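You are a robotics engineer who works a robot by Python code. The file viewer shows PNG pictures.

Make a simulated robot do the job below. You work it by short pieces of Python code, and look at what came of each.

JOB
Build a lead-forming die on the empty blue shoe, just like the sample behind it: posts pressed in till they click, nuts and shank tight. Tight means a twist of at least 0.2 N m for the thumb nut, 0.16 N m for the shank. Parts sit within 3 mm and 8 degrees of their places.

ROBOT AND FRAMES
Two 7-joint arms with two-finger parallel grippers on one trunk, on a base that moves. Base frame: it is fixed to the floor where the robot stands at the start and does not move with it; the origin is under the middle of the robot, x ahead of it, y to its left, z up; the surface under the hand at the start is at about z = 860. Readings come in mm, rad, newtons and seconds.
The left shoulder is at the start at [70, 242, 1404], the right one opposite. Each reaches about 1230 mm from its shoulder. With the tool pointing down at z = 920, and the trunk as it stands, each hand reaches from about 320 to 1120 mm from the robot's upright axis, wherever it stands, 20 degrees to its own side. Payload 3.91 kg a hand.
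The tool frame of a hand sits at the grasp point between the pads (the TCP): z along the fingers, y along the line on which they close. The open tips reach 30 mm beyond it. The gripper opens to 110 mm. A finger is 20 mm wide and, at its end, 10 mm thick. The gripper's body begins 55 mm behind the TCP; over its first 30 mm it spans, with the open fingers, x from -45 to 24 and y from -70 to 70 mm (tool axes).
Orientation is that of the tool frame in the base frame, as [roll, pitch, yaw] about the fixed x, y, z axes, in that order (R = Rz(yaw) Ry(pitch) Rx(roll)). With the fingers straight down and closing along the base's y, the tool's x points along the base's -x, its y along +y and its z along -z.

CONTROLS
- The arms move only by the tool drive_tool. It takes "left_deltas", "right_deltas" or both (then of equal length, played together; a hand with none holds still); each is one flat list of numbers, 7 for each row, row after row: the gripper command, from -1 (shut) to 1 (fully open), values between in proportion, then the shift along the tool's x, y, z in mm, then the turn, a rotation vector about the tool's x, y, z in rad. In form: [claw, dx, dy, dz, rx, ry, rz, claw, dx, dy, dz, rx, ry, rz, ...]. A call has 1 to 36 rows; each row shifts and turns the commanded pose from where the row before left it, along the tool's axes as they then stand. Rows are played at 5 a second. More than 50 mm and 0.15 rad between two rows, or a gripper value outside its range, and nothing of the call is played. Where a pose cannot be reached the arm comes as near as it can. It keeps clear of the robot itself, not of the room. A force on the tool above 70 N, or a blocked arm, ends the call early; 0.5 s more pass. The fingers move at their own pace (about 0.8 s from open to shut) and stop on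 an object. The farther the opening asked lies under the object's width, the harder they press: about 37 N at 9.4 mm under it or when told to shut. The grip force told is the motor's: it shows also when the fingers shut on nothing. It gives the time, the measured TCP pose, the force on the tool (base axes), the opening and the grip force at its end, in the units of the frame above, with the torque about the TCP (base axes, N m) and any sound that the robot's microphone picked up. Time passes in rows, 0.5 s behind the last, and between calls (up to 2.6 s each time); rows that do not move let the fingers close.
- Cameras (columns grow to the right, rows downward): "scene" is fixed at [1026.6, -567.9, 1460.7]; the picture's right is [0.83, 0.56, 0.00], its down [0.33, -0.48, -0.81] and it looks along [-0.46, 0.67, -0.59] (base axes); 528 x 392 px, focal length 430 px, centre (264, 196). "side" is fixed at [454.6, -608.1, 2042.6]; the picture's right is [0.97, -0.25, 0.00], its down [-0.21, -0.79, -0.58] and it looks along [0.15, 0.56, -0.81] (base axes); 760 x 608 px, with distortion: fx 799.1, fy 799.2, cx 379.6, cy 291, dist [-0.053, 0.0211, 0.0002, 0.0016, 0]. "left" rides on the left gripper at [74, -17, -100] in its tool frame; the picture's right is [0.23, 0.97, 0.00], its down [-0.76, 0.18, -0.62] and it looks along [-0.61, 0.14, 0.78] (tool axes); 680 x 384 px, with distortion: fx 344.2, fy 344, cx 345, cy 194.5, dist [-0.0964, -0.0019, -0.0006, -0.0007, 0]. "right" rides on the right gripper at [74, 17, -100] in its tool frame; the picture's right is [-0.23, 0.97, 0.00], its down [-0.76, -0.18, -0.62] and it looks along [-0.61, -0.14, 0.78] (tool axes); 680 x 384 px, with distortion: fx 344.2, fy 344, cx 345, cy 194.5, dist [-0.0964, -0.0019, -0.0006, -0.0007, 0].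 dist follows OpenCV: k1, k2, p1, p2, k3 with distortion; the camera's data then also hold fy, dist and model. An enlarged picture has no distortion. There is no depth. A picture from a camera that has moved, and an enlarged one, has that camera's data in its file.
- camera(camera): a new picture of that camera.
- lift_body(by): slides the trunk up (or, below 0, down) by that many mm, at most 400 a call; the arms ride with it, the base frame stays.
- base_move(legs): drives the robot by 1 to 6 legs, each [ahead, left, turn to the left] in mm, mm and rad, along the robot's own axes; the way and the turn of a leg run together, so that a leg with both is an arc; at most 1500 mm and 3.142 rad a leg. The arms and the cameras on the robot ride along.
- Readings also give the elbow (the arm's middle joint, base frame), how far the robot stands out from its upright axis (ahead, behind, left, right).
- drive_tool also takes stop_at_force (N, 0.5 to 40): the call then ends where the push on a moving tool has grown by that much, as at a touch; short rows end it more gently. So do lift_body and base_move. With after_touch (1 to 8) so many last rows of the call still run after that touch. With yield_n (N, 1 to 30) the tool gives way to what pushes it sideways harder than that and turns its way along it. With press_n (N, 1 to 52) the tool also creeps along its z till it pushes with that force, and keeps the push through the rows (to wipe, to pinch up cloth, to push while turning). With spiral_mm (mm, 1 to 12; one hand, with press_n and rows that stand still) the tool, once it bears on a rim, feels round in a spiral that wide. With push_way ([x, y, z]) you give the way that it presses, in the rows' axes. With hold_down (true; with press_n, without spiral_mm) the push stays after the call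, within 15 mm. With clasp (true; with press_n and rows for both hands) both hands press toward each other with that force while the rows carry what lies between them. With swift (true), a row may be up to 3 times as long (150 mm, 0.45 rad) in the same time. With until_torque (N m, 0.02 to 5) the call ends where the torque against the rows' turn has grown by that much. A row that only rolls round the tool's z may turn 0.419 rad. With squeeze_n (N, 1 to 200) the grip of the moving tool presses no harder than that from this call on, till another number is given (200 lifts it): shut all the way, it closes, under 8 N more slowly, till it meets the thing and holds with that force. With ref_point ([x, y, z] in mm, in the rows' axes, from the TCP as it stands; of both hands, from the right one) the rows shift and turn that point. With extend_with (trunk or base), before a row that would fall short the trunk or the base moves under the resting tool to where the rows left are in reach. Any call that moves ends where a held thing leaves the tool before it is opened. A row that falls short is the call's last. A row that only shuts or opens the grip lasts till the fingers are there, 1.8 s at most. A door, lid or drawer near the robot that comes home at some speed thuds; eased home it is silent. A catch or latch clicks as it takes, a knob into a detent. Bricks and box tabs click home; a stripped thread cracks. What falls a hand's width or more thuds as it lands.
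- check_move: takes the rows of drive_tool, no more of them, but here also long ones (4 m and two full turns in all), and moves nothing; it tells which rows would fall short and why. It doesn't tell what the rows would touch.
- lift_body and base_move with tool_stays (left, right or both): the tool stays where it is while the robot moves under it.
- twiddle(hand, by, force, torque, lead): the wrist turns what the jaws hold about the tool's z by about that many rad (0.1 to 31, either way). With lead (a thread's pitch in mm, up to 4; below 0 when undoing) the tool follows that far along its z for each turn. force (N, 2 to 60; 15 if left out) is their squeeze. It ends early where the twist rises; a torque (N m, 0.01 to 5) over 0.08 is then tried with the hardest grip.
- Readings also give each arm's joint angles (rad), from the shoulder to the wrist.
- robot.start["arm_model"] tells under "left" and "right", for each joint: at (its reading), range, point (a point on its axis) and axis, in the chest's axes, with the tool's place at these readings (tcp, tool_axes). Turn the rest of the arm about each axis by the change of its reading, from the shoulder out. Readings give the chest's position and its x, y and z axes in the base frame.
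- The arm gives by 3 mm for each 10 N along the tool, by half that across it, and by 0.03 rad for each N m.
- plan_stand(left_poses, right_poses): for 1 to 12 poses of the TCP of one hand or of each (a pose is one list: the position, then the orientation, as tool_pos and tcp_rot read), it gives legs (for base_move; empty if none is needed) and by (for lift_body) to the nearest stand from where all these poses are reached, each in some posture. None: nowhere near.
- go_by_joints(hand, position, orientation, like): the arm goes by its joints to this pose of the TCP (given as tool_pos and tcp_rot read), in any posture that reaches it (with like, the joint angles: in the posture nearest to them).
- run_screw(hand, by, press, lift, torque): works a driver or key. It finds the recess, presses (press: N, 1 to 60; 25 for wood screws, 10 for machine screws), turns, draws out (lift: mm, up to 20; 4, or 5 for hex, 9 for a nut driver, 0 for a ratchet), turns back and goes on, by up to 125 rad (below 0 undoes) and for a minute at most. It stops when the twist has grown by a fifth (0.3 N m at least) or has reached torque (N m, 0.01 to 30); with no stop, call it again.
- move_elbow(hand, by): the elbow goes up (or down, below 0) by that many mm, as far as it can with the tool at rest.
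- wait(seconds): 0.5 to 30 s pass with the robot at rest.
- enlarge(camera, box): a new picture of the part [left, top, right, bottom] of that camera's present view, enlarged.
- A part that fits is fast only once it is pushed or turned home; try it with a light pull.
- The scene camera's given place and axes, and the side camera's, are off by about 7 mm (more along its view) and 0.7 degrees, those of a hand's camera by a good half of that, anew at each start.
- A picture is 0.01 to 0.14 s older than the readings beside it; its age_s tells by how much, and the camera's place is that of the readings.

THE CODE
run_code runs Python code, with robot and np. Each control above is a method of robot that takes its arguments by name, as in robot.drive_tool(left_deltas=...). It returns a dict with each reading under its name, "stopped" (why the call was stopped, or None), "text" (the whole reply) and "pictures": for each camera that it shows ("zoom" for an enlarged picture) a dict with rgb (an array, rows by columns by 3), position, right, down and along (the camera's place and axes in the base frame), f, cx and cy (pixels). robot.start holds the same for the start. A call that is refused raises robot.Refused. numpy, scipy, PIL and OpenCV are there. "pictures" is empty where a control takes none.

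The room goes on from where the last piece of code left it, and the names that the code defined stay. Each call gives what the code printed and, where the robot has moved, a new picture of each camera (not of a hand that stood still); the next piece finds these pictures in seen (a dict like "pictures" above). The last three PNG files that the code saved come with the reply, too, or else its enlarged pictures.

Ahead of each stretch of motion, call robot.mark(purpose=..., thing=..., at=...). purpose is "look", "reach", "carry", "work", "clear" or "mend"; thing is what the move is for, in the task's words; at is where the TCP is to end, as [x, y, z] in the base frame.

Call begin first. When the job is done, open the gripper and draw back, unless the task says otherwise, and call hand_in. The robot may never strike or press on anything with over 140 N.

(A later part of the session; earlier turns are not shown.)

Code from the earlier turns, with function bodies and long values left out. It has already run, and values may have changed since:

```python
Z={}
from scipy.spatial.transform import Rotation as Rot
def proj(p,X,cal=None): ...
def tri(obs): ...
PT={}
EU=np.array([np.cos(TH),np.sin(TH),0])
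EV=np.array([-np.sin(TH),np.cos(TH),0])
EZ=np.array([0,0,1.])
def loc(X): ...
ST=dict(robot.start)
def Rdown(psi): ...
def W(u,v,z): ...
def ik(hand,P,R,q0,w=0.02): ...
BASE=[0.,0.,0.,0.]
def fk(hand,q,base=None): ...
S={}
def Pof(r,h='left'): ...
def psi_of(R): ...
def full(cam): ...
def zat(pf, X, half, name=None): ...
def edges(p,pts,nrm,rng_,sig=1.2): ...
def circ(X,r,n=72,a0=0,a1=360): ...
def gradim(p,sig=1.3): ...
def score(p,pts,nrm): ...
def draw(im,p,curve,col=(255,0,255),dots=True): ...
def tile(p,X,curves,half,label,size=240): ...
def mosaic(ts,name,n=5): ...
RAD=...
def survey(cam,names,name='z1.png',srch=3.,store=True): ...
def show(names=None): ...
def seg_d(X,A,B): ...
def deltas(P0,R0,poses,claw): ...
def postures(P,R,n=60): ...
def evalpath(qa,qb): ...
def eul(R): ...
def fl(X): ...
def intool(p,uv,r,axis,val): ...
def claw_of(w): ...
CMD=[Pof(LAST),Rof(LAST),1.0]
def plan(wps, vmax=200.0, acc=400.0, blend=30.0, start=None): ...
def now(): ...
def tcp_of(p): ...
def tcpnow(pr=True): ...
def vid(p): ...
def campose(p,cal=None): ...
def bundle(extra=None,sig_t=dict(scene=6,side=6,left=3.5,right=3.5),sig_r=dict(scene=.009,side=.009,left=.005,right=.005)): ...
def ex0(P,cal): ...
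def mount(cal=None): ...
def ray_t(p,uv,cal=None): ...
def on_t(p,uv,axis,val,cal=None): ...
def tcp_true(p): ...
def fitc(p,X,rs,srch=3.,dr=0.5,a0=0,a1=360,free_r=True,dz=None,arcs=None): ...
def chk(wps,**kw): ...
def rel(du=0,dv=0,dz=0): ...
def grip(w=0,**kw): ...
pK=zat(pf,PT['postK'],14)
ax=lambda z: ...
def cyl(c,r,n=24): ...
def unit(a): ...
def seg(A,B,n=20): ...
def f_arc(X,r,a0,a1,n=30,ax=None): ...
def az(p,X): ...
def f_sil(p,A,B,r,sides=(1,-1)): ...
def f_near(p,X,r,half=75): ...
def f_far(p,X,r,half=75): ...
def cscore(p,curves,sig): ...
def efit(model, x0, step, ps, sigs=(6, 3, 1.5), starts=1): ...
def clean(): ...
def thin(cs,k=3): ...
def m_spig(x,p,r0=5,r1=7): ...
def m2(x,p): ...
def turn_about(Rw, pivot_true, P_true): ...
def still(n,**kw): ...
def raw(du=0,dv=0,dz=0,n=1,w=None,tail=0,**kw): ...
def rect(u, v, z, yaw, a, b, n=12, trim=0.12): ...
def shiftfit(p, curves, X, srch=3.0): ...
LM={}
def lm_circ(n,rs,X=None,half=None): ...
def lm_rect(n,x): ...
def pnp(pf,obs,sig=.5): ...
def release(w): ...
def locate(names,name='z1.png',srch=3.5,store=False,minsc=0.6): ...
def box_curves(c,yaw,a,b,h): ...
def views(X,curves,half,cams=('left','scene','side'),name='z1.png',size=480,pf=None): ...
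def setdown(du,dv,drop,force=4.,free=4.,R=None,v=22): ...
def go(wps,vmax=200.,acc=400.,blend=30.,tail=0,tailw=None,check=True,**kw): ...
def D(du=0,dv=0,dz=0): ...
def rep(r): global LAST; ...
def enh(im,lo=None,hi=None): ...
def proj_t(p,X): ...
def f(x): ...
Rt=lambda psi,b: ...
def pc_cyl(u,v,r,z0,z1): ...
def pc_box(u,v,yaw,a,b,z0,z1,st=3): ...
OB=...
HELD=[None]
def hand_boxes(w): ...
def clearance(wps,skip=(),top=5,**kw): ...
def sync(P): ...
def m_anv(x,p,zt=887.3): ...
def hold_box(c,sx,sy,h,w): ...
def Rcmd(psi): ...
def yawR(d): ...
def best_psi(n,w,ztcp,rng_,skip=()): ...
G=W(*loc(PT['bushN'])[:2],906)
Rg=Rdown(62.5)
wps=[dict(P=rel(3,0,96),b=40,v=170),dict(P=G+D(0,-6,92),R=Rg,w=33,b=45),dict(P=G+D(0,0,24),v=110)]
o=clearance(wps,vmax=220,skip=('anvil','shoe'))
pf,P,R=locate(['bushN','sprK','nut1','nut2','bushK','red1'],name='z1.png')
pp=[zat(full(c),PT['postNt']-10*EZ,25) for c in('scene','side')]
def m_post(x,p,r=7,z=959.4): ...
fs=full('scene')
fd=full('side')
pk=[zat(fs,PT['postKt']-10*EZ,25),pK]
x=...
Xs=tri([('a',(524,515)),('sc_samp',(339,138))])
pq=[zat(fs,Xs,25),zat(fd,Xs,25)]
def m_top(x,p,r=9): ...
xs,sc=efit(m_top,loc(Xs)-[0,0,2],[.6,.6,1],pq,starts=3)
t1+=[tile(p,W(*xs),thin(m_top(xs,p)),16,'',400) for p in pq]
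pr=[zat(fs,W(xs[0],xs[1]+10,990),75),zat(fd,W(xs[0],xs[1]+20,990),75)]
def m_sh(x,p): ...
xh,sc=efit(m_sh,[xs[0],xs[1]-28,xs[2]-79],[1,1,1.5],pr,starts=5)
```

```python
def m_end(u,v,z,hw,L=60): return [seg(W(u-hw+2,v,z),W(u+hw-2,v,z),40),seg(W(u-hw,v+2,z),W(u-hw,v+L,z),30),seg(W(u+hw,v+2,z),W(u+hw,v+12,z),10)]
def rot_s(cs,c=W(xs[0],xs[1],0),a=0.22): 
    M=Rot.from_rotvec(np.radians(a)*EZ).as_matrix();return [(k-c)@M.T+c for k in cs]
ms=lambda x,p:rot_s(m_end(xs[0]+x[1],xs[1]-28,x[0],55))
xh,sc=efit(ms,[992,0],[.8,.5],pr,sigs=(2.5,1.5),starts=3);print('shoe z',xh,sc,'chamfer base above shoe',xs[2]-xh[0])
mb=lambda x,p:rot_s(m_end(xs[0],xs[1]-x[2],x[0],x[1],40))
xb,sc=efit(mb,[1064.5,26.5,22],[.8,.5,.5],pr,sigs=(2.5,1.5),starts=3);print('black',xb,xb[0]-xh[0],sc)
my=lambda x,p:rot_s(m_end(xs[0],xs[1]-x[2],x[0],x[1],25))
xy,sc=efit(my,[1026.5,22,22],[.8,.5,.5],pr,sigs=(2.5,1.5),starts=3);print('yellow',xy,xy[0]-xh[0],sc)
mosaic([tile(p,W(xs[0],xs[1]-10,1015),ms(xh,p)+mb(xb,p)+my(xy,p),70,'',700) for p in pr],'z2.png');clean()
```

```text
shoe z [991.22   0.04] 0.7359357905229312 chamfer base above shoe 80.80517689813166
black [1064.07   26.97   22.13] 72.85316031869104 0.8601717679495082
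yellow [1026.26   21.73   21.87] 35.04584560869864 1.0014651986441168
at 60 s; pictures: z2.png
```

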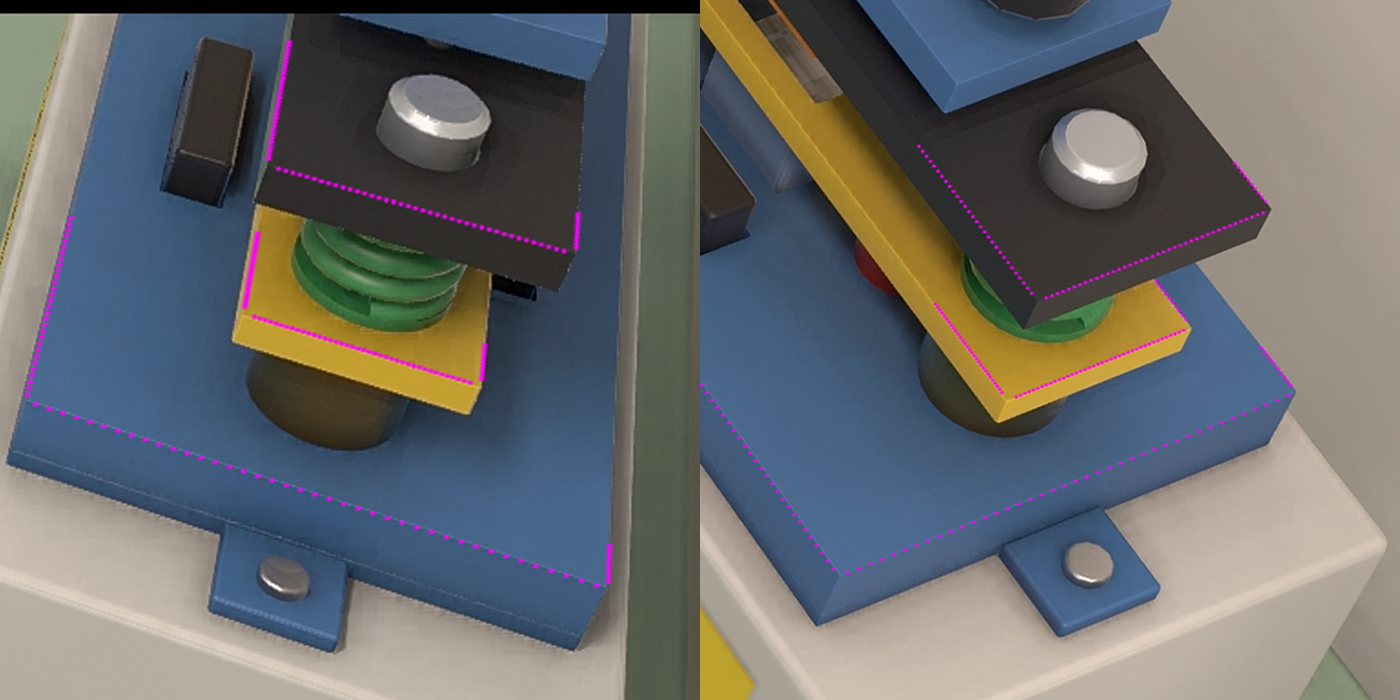

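```python
lm_circ('postNt',[7.0],W(-0.6,75.4,961.8));lm_circ('postKt',[9.0],W(138.45,304.5,960.6))
OB['postN']=pc_cyl(-.55,75.4,7,881,963.8);OB['postK']=pc_cyl(138.4,304.5,9,866,962.8)
YC=0.37
def grasp_pose(X,z,R,x=0.): 
    T=X-R@np.array([x,YC,0]);T[2]=z;return T
def inhand_ring(pf,P,R,Xg,rs,srch=2.,name=None,half=None):
    p=zat(pf,Xg,max(rs)+6)
    def cs(X): return [f_arc(X,r,0,354,60,ax=-R[:,2]) for r in rs]
    d,sc=shiftfit(p,cs(Xg),Xg,srch);X=Xg+d;h=R.T@(X-P);print('ring',loc(X),'in tool',h,'sc %.2f'%sc)
    t=tile(p,X,thin(cs(X)),max(rs)+5,'',400)
    if name: mosaic([t],name)
    clean();return h,X
G=grasp_pose(PT['bushN'],906,CMD[1])
r=go([dict(P=G+D(0,0,12),b=5),dict(P=G)],vmax=60);r=grip(0,squeeze_n=20)
pf,P,R=locate(['nut2','bushK','sprN','sprK'],name=None);sync(P)
held,X=inhand_ring(pf,P,R,PT['bushN'],RAD['bushN'],name='z1.png')
```

```text
t 60.7 | tcp [ 30.5  238.39 904.7 ] psi 62.35 | F [0.06 0.4  0.4 ] M [0.03, -0.02, -0.03] w 33.1 g 0.0
   q [1.443, 0.089, 2.016, 1.471, -1.466, -1.129, -0.389] elbow [ -62. -207. 1319.]
   rows 3 miss [ 1.31 -0.19 -1.3 ]
t 61.9 | tcp [ 30.54 238.69 905.1 ] psi 62.35 | F [0.61 0.01 0.6 ] M [-0.02, -0.04, -0.01] w 25.1 g 18.0
   q [1.445, 0.087, 2.018, 1.475, -1.459, -1.124, -0.394] elbow [ -61. -207. 1319.]
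  nut2 res [-0.03 -0.01];  bushK res [-0.04  0.07];  sprN res [ 0.03 -0.02];  sprK res [ 0.03 -0.01];
true tcp [ 30.48 238.16 906.02] psi 62.35 lean [ 0.47 -0.02] off cmd [ 1.29 -0.42  0.02]
ring [ 30.34 238.22 891.97] in tool [ 0.05  0.25 14.06] sc 1.49
at 62 s; pictures: scene, left, side, z1.png
```

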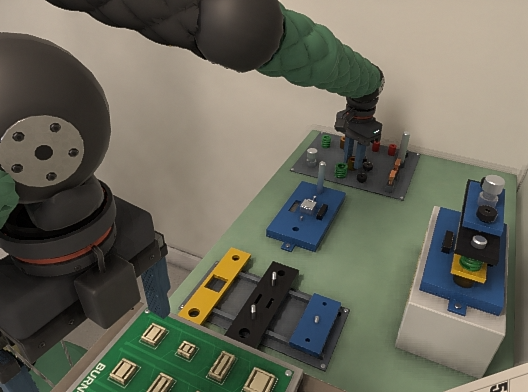

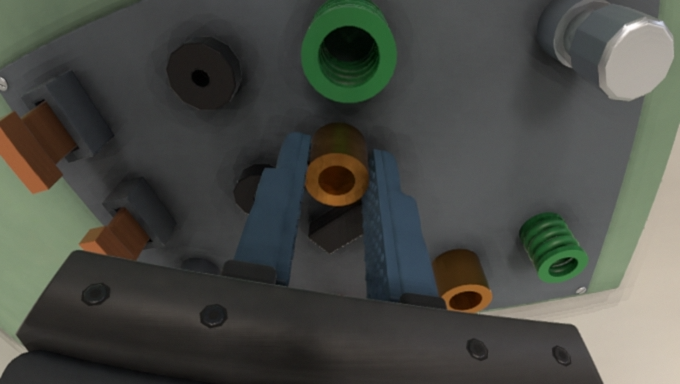

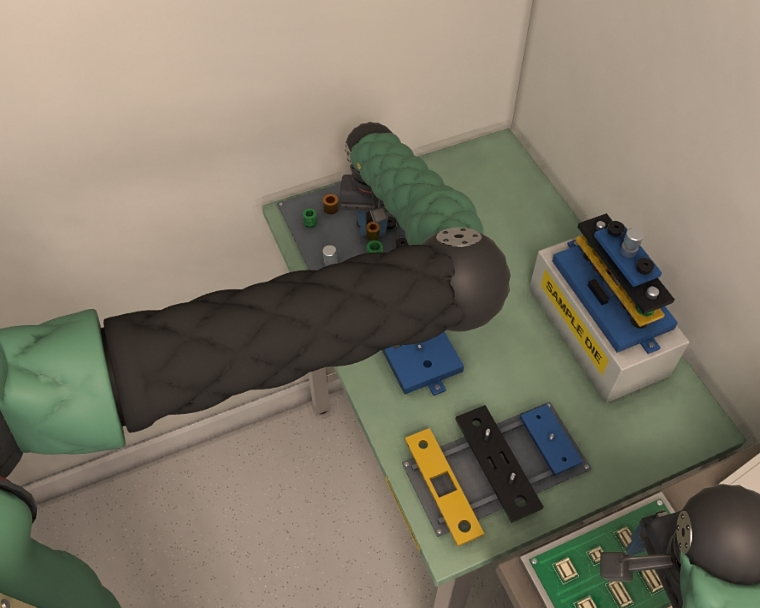

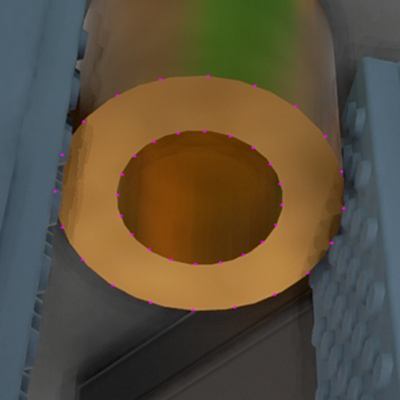

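```python
hold_box(held,26,26,26.5,25.5);OB.pop('bushN')
POSTN=W(-0.6,75.4,963.7)
tgt=POSTN+(26.5+8)*EZ-CMD[1]@held
wps=[dict(P=rel(0,0,60),v=110,b=35),dict(P=tgt+D(6,35,8),b=25),dict(P=tgt,v=80)]
o=clearance(wps,vmax=170,acc=300,skip=('tray','table','bar1','nut1'));assert o[0][1][0]>4
robot.mark(purpose='carry',thing='small bronze bushing',at=fl(W(-.6,75.4,922)))
r=go(wps,vmax=170,acc=300,tail=2)
lm_circ('pinN',[3.0],W(-0.5,43.3,890.4))
pf,P,R=locate(['pinN','slotA','nut2','sprK','nut1','barB'],name='z2.png');sync(P)
held,X=inhand_ring(pf,P,R,P+R@held,RAD['bushN'])
B=P+R@(held+[0,0,26.5]);print('bottom',loc(B),'post',loc(POSTN))
ps=views(POSTN+8*EZ,lambda p:thin([f_arc(X,13,0,354,60),f_near(p,B,13,85)]+f_sil(p,POSTN-3*EZ,POSTN-25*EZ,7)),30,size=480,pf=pf)
```

```text
clear: [(('postN', 'held'), (7.9, [-0.0, 75.0, 1012.0])), (('postN', 'tip'), (19.3, [-0.0, 75.0, 1012.0])), (('sprK', 'held'), (19.8, [30.0, 237.0, 938.0])), (('sprK', 'tip'), (24.3, [30.0, 238.0, 913.0])), (('nut2', 'tip'), (25.5, [30.0, 238.0, 913.0]))]
t 65.4 | tcp [  -3.37   73.52 1010.2 ] psi 62.35 | F [ 0.79 -0.11 -1.2 ] M [-0.01, 0.02, -0.01] w 25.1 g 17.7
   q [1.611, -0.234, 1.998, 1.871, -1.463, -1.159, -0.429] elbow [ -82. -378. 1413.]
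   rows 14 miss [-3.02 -1.82 -2.06]
slotA out; nut2 weak; barB out;   pinN res [-0.03 -0.  ];  sprK res [ 0.05 -0.04];  nut1 res [-0.01  0.05];
true tcp [  -3.19   74.36 1011.76] psi 62.41 lean [0.3  0.02] off cmd [-2.84 -0.97 -0.5 ]
ring [ -3.37  74.43 997.7 ] in tool [ 0.06  0.25 14.06] sc 1.19
bottom [ -3.23  74.44 971.2 ] post [ -0.6  75.4 963.7]
at 65 s; pictures: scene, left, side, z2.png, z1.png
```

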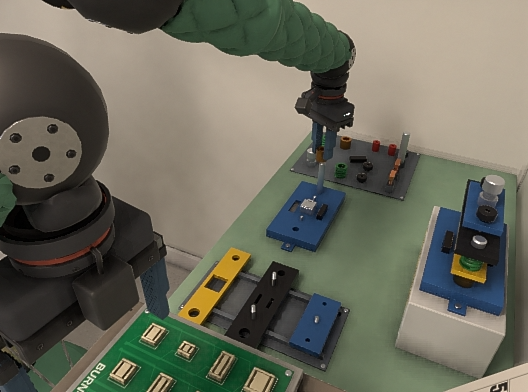

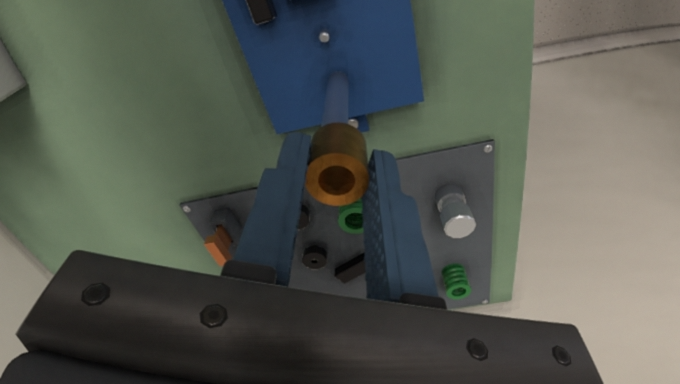

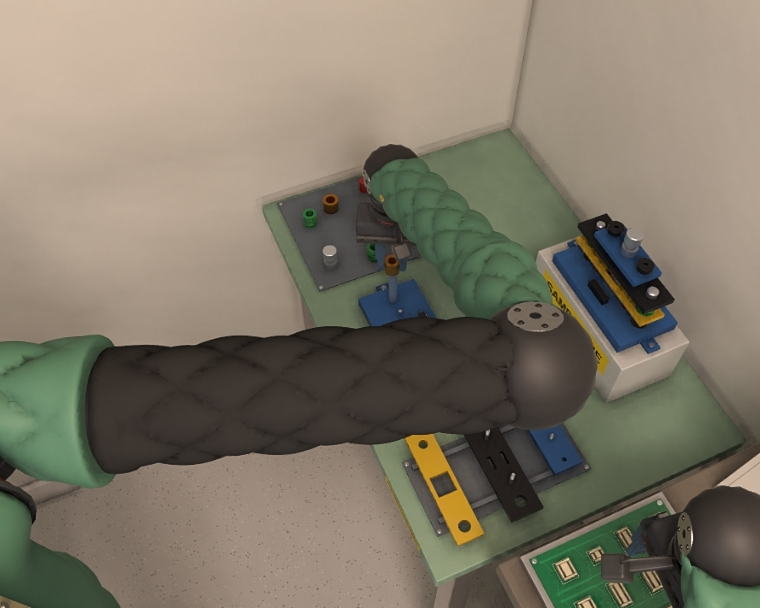

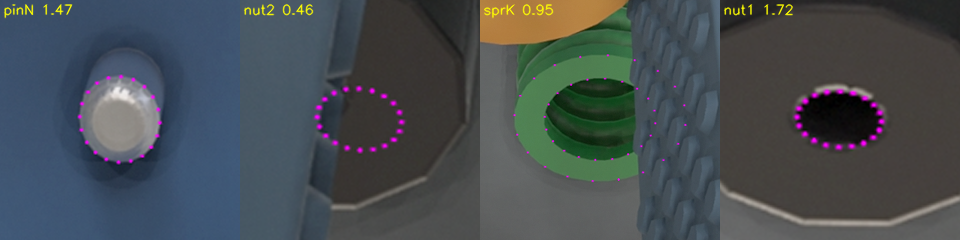

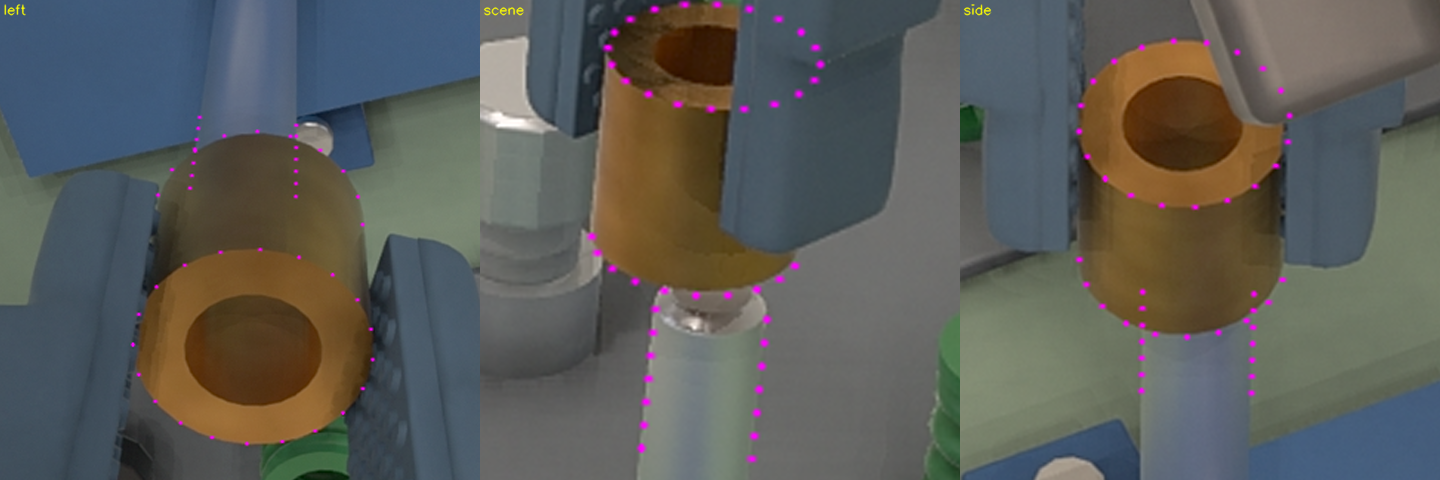

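```python
d=loc(POSTN)-loc(B)
robot.mark(purpose='carry',thing='small bronze bushing',at=fl(W(-.6,75.4,921.5)))
r=setdown(d[0],d[1],92.5,force=6,free=3.5,v=25)
pf,P,R=locate(['pinN','slotA','nut2','sprK','nut1','barB'],name=None);print('bottom',loc(P+R@(held+[0,0,26])))
```

```text
t 70.0 | tcp [ -1.45  75.67 919.6 ] psi 62.35 | F [-0.83 -0.89  2.1 ] M [-0.07, 0.02, 0.0] w 25.1 g 17.6
   q [1.504, -0.197, 2.063, 1.778, -1.37, -1.093, -0.424] elbow [ -78. -360. 1353.]
   >> ["stopped in row 19 (left hand): the force on the tool changed by as much as was asked; the commanded pose now lies on the row's line, as far along as the tool got"]
   rows 19 miss [-0.89  0.34 -0.  ]
slotA out; nut2 out; sprK out; nut1 out;   pinN res [-0.   -0.03];  barB res [0.01 0.12];
true tcp [ -0.71  75.33 923.08] psi 62.37 lean [ 0.28 -0.02] off cmd [-0.14  0.01  3.48]
bottom [ -0.76  75.38 883.02]
at 70 s; pictures: scene, left, side, 335_zoom.png, 336_zoom.png
```

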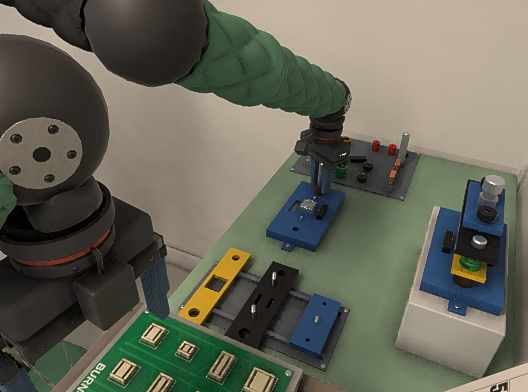

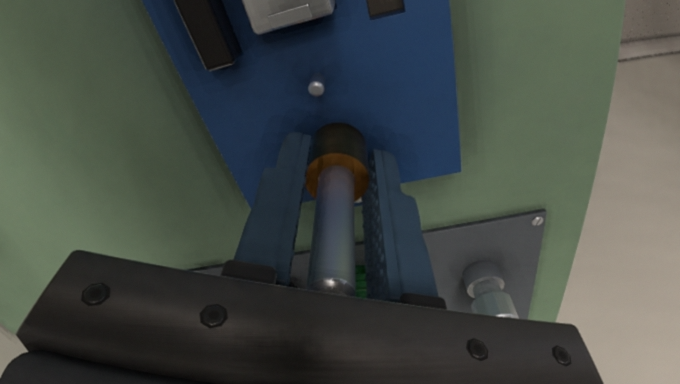

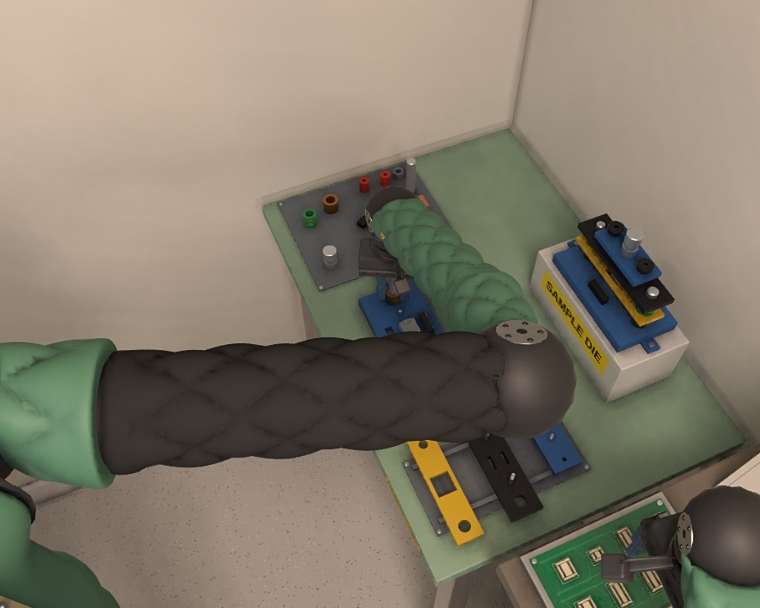

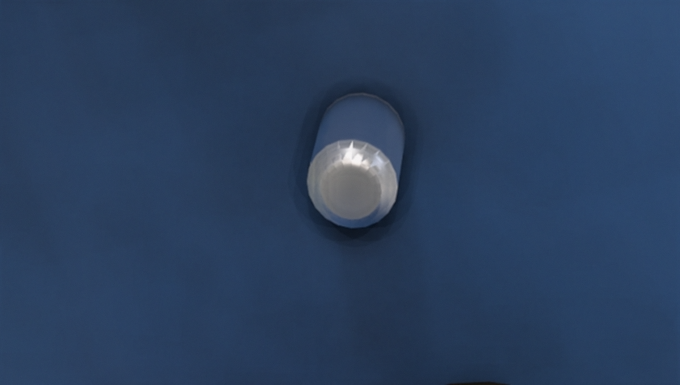

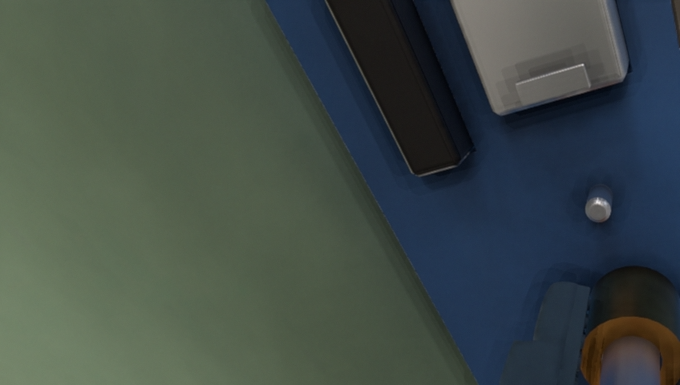

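```python
sync(W(-0.7,75.3,921.0));HELD[0]=None;OB['bushN']=pc_cyl(-.6,75.4,13,881,907.5)
def lm_corner(n,u,v,z,su,sv,L=14,yaw=0.2):
    PT[n]=W(u,v,z);c,s=np.cos(np.radians(yaw)),np.sin(np.radians(yaw));e1=c*EU+s*EV;e2=-s*EU+c*EV
    LM[n]=(lambda p:[seg(PT[n]-su*1.5*e1,PT[n]-su*L*e1,20),seg(PT[n]-sv*1.5*e2,PT[n]-sv*L*e2,20)],L+3)
cs_,sn_=np.cos(np.radians(.2)),np.sin(np.radians(.2))
for n,su,sv in(('c1',-1,-1),('c2',-1,1),('c3',1,1),('c4',1,-1)): lm_corner(n,-.33+su*55*cs_-sv*100*sn_,3.4+su*55*sn_+sv*100*cs_,881.4,su,sv)
# the box on the hand's flat side, from the first side picture
for uv,y in [((483,262),-18),((531,253),-18),((521,176),-18),((366,366),-50),((493,343),-50)]: print(uv,intool(Z['si_hand'],uv,ST,1,y))
xb=S['bar1L'];PB=117.35;Rp=Rdown(PB);AC=15.5
cB=W(xb[0],xb[1],877.7)
G=grasp_pose(cB,865.7+0.9+29.7,Rp,x=-(AC-8.65)-0.3);print(loc(G))
robot.mark(purpose='clear',thing='small bronze bushing',at=fl(rel(15,30,40)))
r=release(34)
ex=-CMD[1][:,0]
wps=[dict(P=rel(0,0,30),b=15,v=110),dict(P=rel(0,0,48)+45*ex,b=20),dict(P=G+D(0,-8,62),R=Rp,w=54,b=35),dict(P=G+D(0,0,20),v=100)]
o=clearance(wps,vmax=200,skip=('bushN','shoe'));assert o[0][1][0]>3
robot.mark(purpose='mend',thing='fallen black bar',at=fl(G))
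r=go(wps,vmax=200,tail=2)
pf,P,R=locate(['nut1','nut2','sprK','bushK','red1','red2','sprN'],name='z1.png');sync(P)
pb=zat(pf,cB,30,'z2.png')
```

```text
(483, 262) [-26.61 -18.   -63.83]
(531, 253) [-44.21 -18.   -64.21]
(521, 176) [-44.87 -18.   -97.14]
(366, 366) [ 22.37 -50.   -52.66]
(493, 343) [-23.41 -50.   -53.12]
[ 37.26 270.76 896.3 ]
t 70.5 | tcp [ -0.02  77.89 919.8 ] psi 62.35 | F [-0.59 -0.62  0.  ] M [0.04, -0.04, 0.0] w 34.0 g 0.0
   q [1.504, -0.195, 2.063, 1.775, -1.372, -1.093, -0.421] elbow [ -78. -360. 1351.]
clear: [(('bar1', 'tip'), (9.5, [37.0, 271.0, 916.0])), (('postN', 'base'), (9.7, [-1.0, 75.0, 925.0])), (('postN', 'tip'), (10.0, [4.0, 84.0, 952.0])), (('postN', 'finger'), (10.0, [4.0, 84.0, 952.0])), (('pinN', 'tip'), (15.9, [-1.0, 75.0, 925.0]))]
t 75.2 | tcp [ 38.64 271.47 916.5 ] psi 117.41 | F [-0.68 -0.51  0.  ] M [0.02, 0.01, -0.02] w 53.1 g 0.0
   q [1.438, 0.145, 2.004, 1.4, -1.491, -1.14, 0.592] elbow [ -64. -171. 1327.]
   rows 19 miss [1.38 0.71 0.2 ]
nut2 out; bushK out; red1 weak; sprN out;   nut1 res [ 0.05 -0.05];  sprK res [-0.04  0.02];  red2 res [-0.02  0.02];
true tcp [ 39.62 271.99 916.68] psi 117.38 lean [0.19 0.1 ] off cmd [2.37 1.23 0.38]
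at 75 s; pictures: scene, left, side, z1.png, z2.png
```

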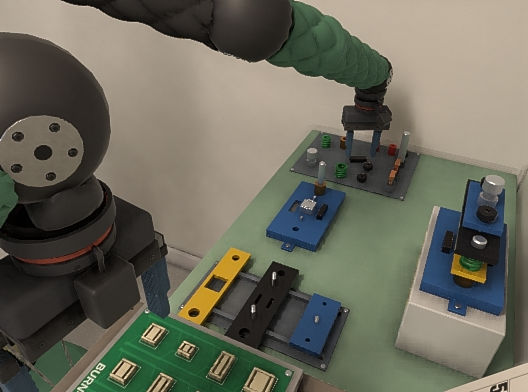

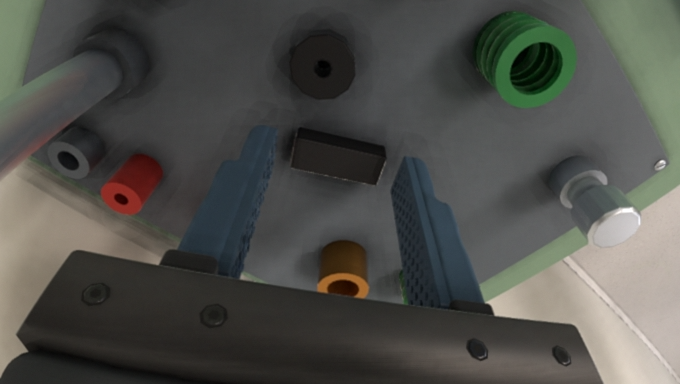

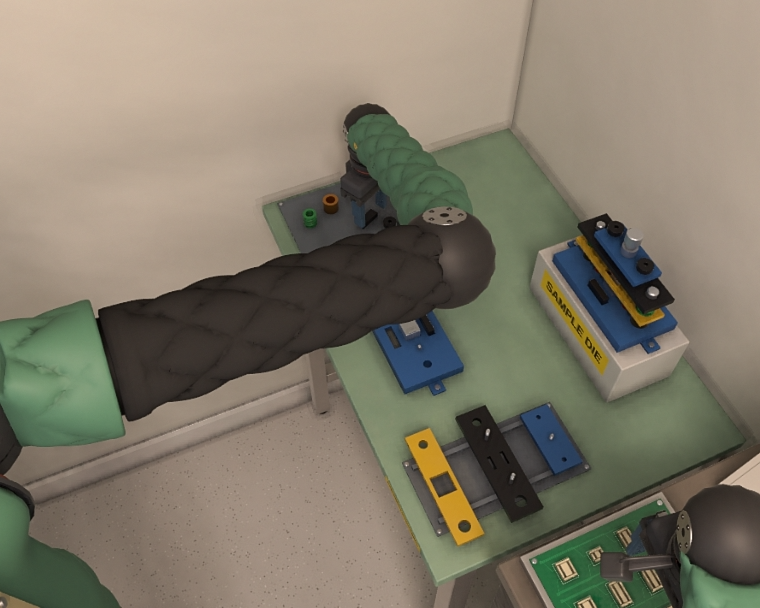

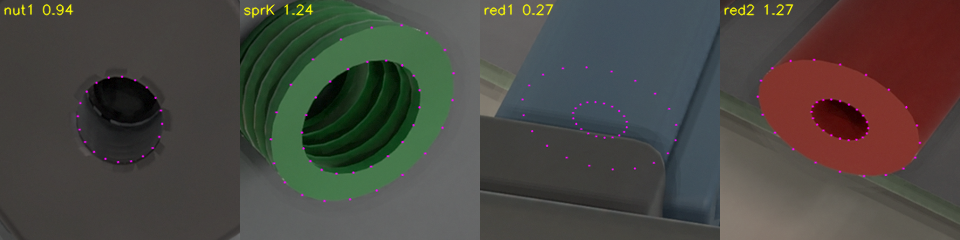

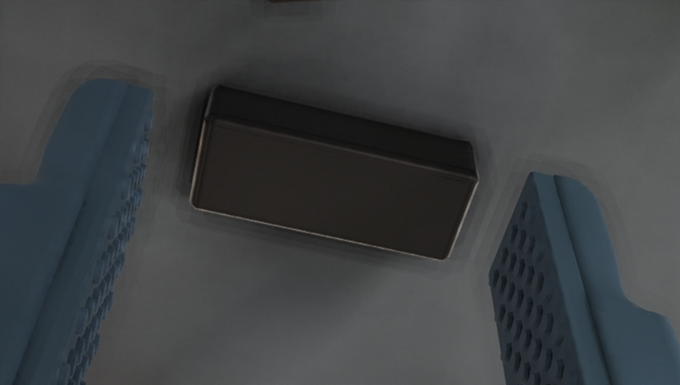

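```python
from scipy.spatial import ConvexHull
def cbox(C,M,dims,c=0.8):
    h=np.array(dims)/2;V=[]
    for s in np.array(np.meshgrid([-1,1],[-1,1],[-1,1])).reshape(3,-1).T:
        for k in range(3):
            v=s*(h-c);v[k]=s[k]*h[k];V.append(v)
    return C+np.array(V)@M.T
def hull_curves(p,V,minlen=4,keep=None):
    H=ConvexHull(proj(p,V)).vertices;o=[]
    for i,j in zip(H,np.roll(H,-1)):
        if np.linalg.norm(V[i]-V[j])>minlen: o.append(seg(V[i]*.95+V[j]*.05,V[i]*.05+V[j]*.95,max(8,int(np.linalg.norm(V[i]-V[j])/1.2))))
    return o
def Myaw(y): a=np.radians(y);e1=np.cos(a)*EU+np.sin(a)*EV;return np.array([e1,np.cross(EZ,e1),EZ]).T
q1=zat(full('scene'),cB,30)
mL=lambda x,p:hull_curves(p,cbox(W(x[0],x[1],x[2]),Myaw(x[3]),[44,x[4],12]))
x,sc=efit(mL,[33.65,276.9,871.7,27.35,17.3],[.5,.5,.5,.7,.4],[pb,q1],sigs=(4,2,1.3),starts=3);print(x,sc);xL=x
mosaic([tile(p,cB-5*EZ,mL(x,p),28,'',600) for p in (pb,q1)],'z1.png');clean()
```

```text
[ 34.51 278.26 871.31  26.72  16.96] 1.1940435082806986
at 75 s; pictures: z1.png
```

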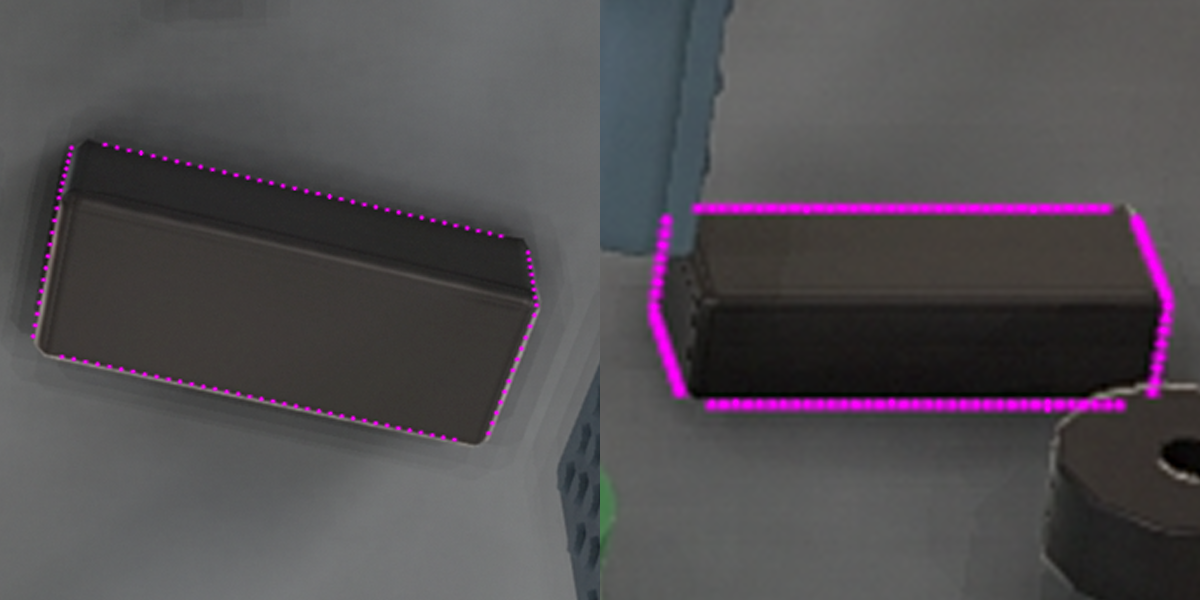

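```python
Rp=yawR(116.9-psi_of(R));cB=W(34.45,278.0,871.7)
G=grasp_pose(cB,896.3,Rp,x=-(AC-8.4)-0.3)
r=go([dict(P=G+D(0,0,12),R=Rp,b=4),dict(P=G)],vmax=25,stop_at_force=4)
r=grip(0,squeeze_n=22)
pf,P,R=locate(['nut1','sprK','red2','bushK','red1'],name=None);sync(P)
pb=zat(pf,cB,30,'z2.png')
def mH(x,p):
    # bar in tool frame: x[0] along tool x, x[1] along tool z, x[2] roll about tool y, x[3] yaw about tool z
    M=R@Rot.from_rotvec([0,np.radians(x[2]),np.radians(x[3])]).as_matrix();C=P+R@np.array([x[0],YC,x[1]])
    return [c for c in hull_curves(p,cbox(C,M,[16.8,44,12]),20)]
h0=R.T@(cB-P);x,sc=efit(lambda x,p:mH([x[0],h0[2],0,x[1]],p),[h0[0],0],[.5,.7],[pb],sigs=(3,1.3),starts=2);print(h0,x,sc);hb=[x[0],h0[2],0,x[1]]
mosaic([tile(pb,cB,mH(hb,pb),30,'',600)],'z1.png');clean()
```

```text
t 76.6 | tcp [ 38.24 272.23 896.  ] psi 116.84 | F [-0.34 -0.96 -0.1 ] M [0.01, 0.01, -0.01] w 53.1 g 0.1
   q [1.426, 0.154, 2.023, 1.382, -1.489, -1.121, 0.586] elbow [ -66. -170. 1312.]
   rows 5 miss [ 0.12  0.67 -0.3 ]
t 77.6 | tcp [ 38.2  271.94 895.6 ] psi 116.95 | F [ 0.64  0.92 -0.4 ] M [0.03, 0.0, 0.0] w 43.3 g 21.0
   q [1.424, 0.154, 2.023, 1.381, -1.489, -1.122, 0.59] elbow [ -65. -170. 1313.]
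bushK out; red1 out;   nut1 res [-0.01  0.01];  sprK res [ 0.01 -0.  ];  red2 res [ 0.01 -0.01];
true tcp [ 38.52 271.82 896.26] psi 116.93 lean [ 0.06 -0.05] off cmd [ 0.4   0.25 -0.04]
[-7.39  0.84 24.55] [-7.14  0.4 ] 1.0901692038444242
at 78 s; pictures: scene, left, side, z2.png, z1.png
```

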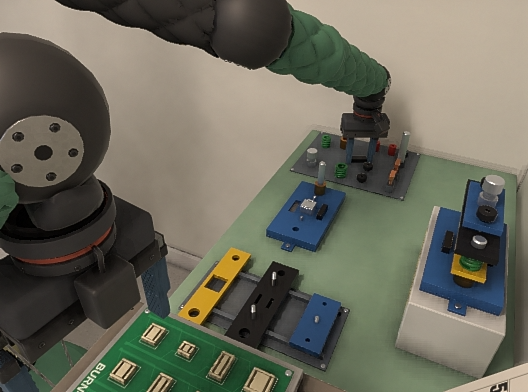

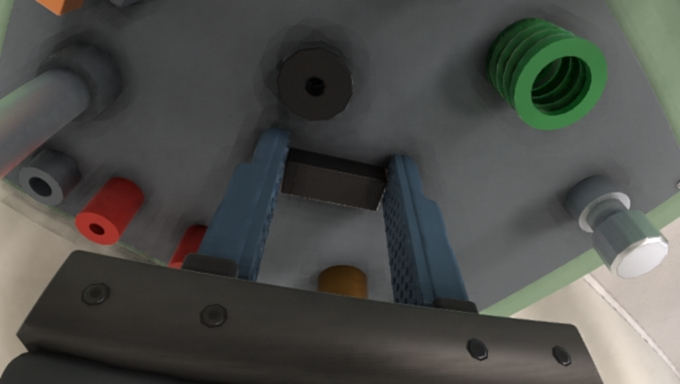

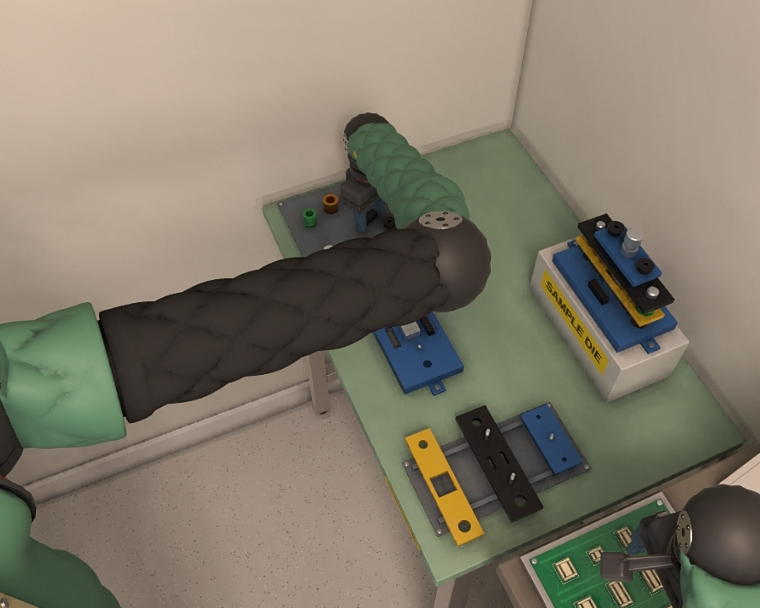

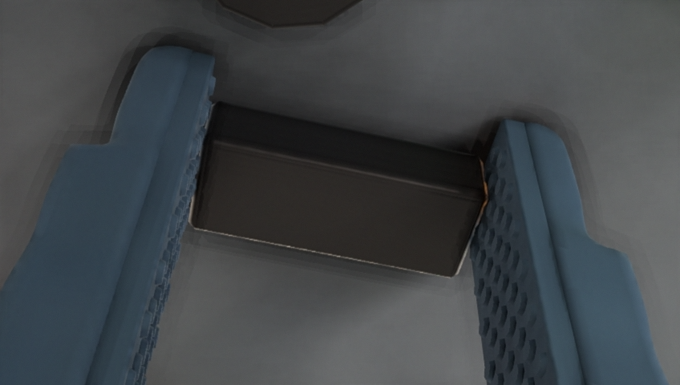

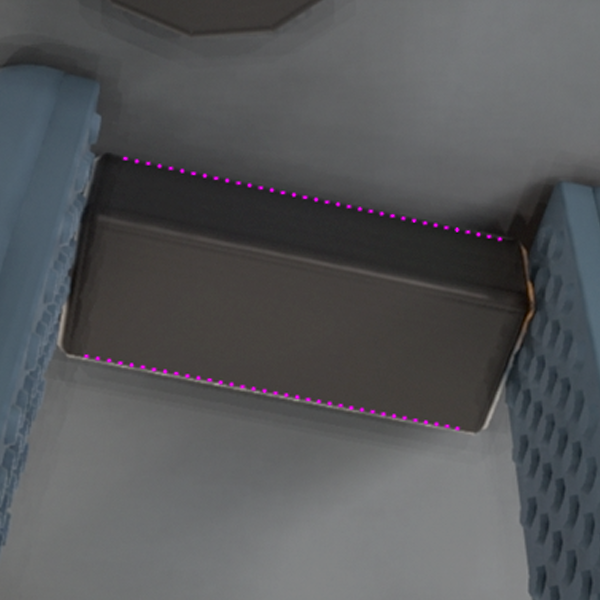

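```python
OB.pop('bar1');hc=np.array([hb[0],YC,hb[1]])
HELD[0]=((hc[0]-8.4,-22,hc[2]-6),(hc[0]+8.4,22,hc[2]+6),43.5)
Et=np.array([hc[0]-8.4,YC,hc[2]+6])
def hand_boxes(w):
    B=[('body',(-24,-70,-85),(24,70,-53)),('box',(-45,-28,-100),(-24,28,-63)),('upper',(-42,-45,-170),(40,45,-85)),('wrist',(-46,-46,-238),(46,46,-170)),('cam',(64,-42,-135),(112,4,-86))]
    for s in (1,-1):
        for nm,x,y0,y1,z0,z1 in [('tip',10,0,10,2,30),('finger',10,0,15,-44,2),('base',13,-2,20,-55,-44)]:
            ys=sorted([s*(w/2+y0),s*(w/2+y1)]);B.append((nm,(-x,ys[0],z0),(x,ys[1],z1)))
    if HELD[0] is not None: B+=[('held',)+tuple(HELD[0][:2])]
    return B
def plan(wps,vmax=200.,acc=400.,blend=30.,start=None):
    P0,R0,c0=start or CMD
    Ps=[np.array(P0)];Rs=[R0];cs=[c0];vs=[];bs=[]
    for w in wps:
        Ps.append(np.array(w.get('P',Ps[-1]),float));Rs.append(w.get('R',Rs[-1]));cs.append(claw_of(w['w']) if 'w' in w else cs[-1]);vs.append(w.get('v',vmax));bs.append(w.get('b',blend))
    rv=np.vstack([np.zeros(3),np.cumsum([Rot.from_matrix(Rs[i+1]@Rs[i].T).as_rotvec() for i in range(len(wps))],0)])
    m=len(wps);wt=np.tril(np.ones((m+1,m)),-1)*1e-4   # share done of each leg's turn
    K=np.array([np.r_[P,330*r,c*1e-3,t] for P,r,c,t in zip(Ps,rv,cs,wt)])
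    L=np.linalg.norm(np.diff(K,axis=0),axis=1)+1e-9;Dd=[K[0]];V=[vs[0]]
    def line(a,b,v):
        n=max(2,int(np.linalg.norm(b-a)/0.5))
        for t in np.linspace(0,1,n)[1:]: Dd.append(a+(b-a)*t);V.append(v)
    for i in range(1,len(K)-1):
        b1=min(bs[i-1],L[i-1]*(.5 if i>1 else .9));b2=min(bs[i-1],L[i]*(.5 if i<len(K)-2 else .9))
        a=K[i]-(K[i]-K[i-1])/L[i-1]*b1;b=K[i]+(K[i+1]-K[i])/L[i]*b2
        line(Dd[-1],a,vs[i-1])
        cosang=(K[i]-K[i-1])@(K[i+1]-K[i])/L[i-1]/L[i];vc=min(max(vs[i-1],vs[i]),max(40,np.sqrt(acc*1.5*min(b1,b2)/max(.05,np.sqrt(max(0,1-cosang))))))
        for t in np.linspace(0,1,40)[1:]: Dd.append((1-t)**2*a+2*t*(1-t)*K[i]+t*t*b);V.append(vc)
    line(Dd[-1],K[-1],vs[-1])
    Dd=np.array(Dd);V=np.array(V,float);ds=np.linalg.norm(np.diff(Dd,axis=0),axis=1)+1e-9;V[0]=V[-1]=8
    for i in range(1,len(V)): V[i]=min(V[i],np.sqrt(V[i-1]**2+2*acc*ds[i-1]))
    for i in range(len(V)-2,-1,-1): V[i]=min(V[i],np.sqrt(V[i+1]**2+2*acc*.7*ds[i]))
    T=np.r_[0,np.cumsum(ds/((V[1:]+V[:-1])/2))];n=max(1,int(np.ceil(T[-1]/.2)))
    Sx=np.array([[np.interp(t,T,Dd[:,j]) for j in range(Dd.shape[1])] for t in np.linspace(0,T[-1],n+1)[1:]])
    steps=np.diff(rv,axis=0);poses=[]
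    for s in Sx:
        Rr=Rs[0]
        for st,fr in zip(steps,s[7:]*1e4): Rr=Rot.from_rotvec(st*fr).as_matrix()@Rr
        poses.append((s[:3],Rr))
    return poses,np.clip(Sx[:,6]*1e3,-1,1)
RF=Rt(180.22-hb[3]*0,78)
def viaE(u,v,z,R): return dict(P=W(u,v,z)-R@Et,R=R)
wps=[dict(P=rel(0,0,48),v=70,b=25),dict(viaE(-30,150,915,Rt(165,12)),b=40),dict(viaE(-42,45,910,Rt(180.22,58)),b=35),dict(viaE(-28,3.25,903,RF),b=12,v=130),dict(viaE(-26.8,3.25,888,RF),v=50)]
o=clearance(wps,vmax=170,acc=250,skip=('tray',),top=8)
poses,cl=plan(wps,170,250);print(len(poses));print(robot.check_move(left_deltas=deltas(CMD[0],CMD[1],poses,cl))['text'])
BASE[:]=[72.3,-432.3,0.005,0];q=np.array(LAST['left_joint angles'])
for i,(Pp,Rr) in enumerate(poses):
    if i%3==2 or i==len(poses)-1:
        q,e=ik('left',Pp,Rr,q);print(i,q,round(e,2),loc(fk('left',q)[2][3]).round())
```

```text
clear: [(('shoe', 'held'), (6.6, [-53.0, 4.0, 910.0])), (('anvil', 'held'), (9.7, [-53.0, 4.0, 910.0])), (('postN', 'tip'), (9.8, [-36.0, 108.0, 945.0])), (('table', 'held'), (10.7, [39.0, 272.0, 903.0])), (('table', 'tip'), (11.2, [39.0, 272.0, 903.0])), (('shoe', 'tip'), (12.1, [-53.0, 4.0, 910.0])), (('anvil', 'tip'), (12.1, [-53.0, 4.0, 910.0])), (('nut1', 'tip'), (14.6, [39.0, 272.0, 903.0]))]
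30
every row is in reach
2 [ 1.46  0.14  2.    1.4  -1.52 -1.15  0.61] 0.0 [ -61. -174. 1327.]
5 [ 1.5   0.1   2.02  1.49 -1.49 -1.15  0.71] 0.0 [ -58. -194. 1350.]
8 [ 1.55  0.06  2.07  1.61 -1.41 -1.13  0.87] 0.0 [ -56. -220. 1374.]
11 [ 1.6   0.01  2.13  1.74 -1.32 -1.09  1.02] 0.0 [ -56. -244. 1399.]
14 [ 1.64 -0.01  2.2   1.86 -1.11 -1.09  1.  ] 0.0 [ -57. -259. 1422.]
17 [ 1.65 -0.02  2.28  1.98 -0.76 -1.21  0.82] 0.0 [ -58. -266. 1422.]
20 [ 1.64 -0.01  2.39  2.07 -0.45 -1.4   0.69] 0.0 [ -57. -263. 1414.]
23 [ 1.61  0.02  2.52  2.1  -0.19 -1.61  0.59] 0.0 [ -56. -251. 1395.]
26 [ 1.52 -0.03  2.55  2.06  0.02 -1.79  0.63] 0.0 [ -63. -281. 1344.]
29 [ 1.46 -0.06  2.55  2.02  0.11 -1.82  0.66] 0.0 [ -69. -295. 1313.]
at 78 s; pictures: scene, side
```

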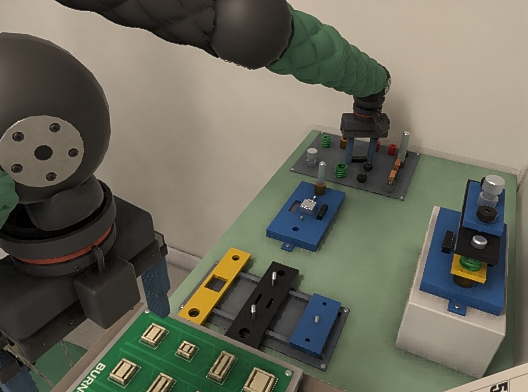

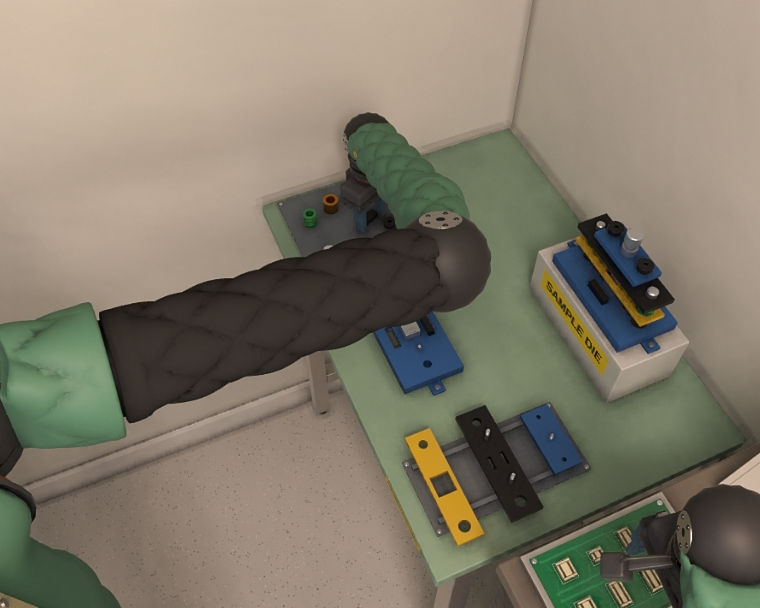

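```python
wps[1]=dict(viaE(-33,150,916,Rt(165,12)),b=40);wps[2]=dict(viaE(-46,45,910,Rt(180.22,58)),b=35)
o=clearance(wps,vmax=170,acc=250,skip=('tray','table'),top=4)
robot.mark(purpose='mend',thing='fallen black bar',at=fl(wps[-1]['P']-10*EZ))
r=go(wps,vmax=170,acc=250,tail=2)
```

```text
clear: [(('shoe', 'held'), (6.6, [-53.0, 4.0, 910.0])), (('anvil', 'held'), (9.7, [-53.0, 4.0, 910.0])), (('shoe', 'tip'), (12.1, [-53.0, 4.0, 910.0])), (('anvil', 'tip'), (12.1, [-53.0, 4.0, 910.0]))]
t 84.7 | tcp [-56.88   2.75 907.7 ] psi 178.37 | F [-0.18  0.13 -0.6 ] M [0.02, -0.03, 0.0] w 43.3 g 20.9
   q [1.356, -0.178, 2.424, 2.035, 0.253, -1.827, 0.831] elbow [ -96. -355. 1265.]
   rows 32 miss [-3.43 -0.77 -1.85]
at 85 s; pictures: scene, left, side
```

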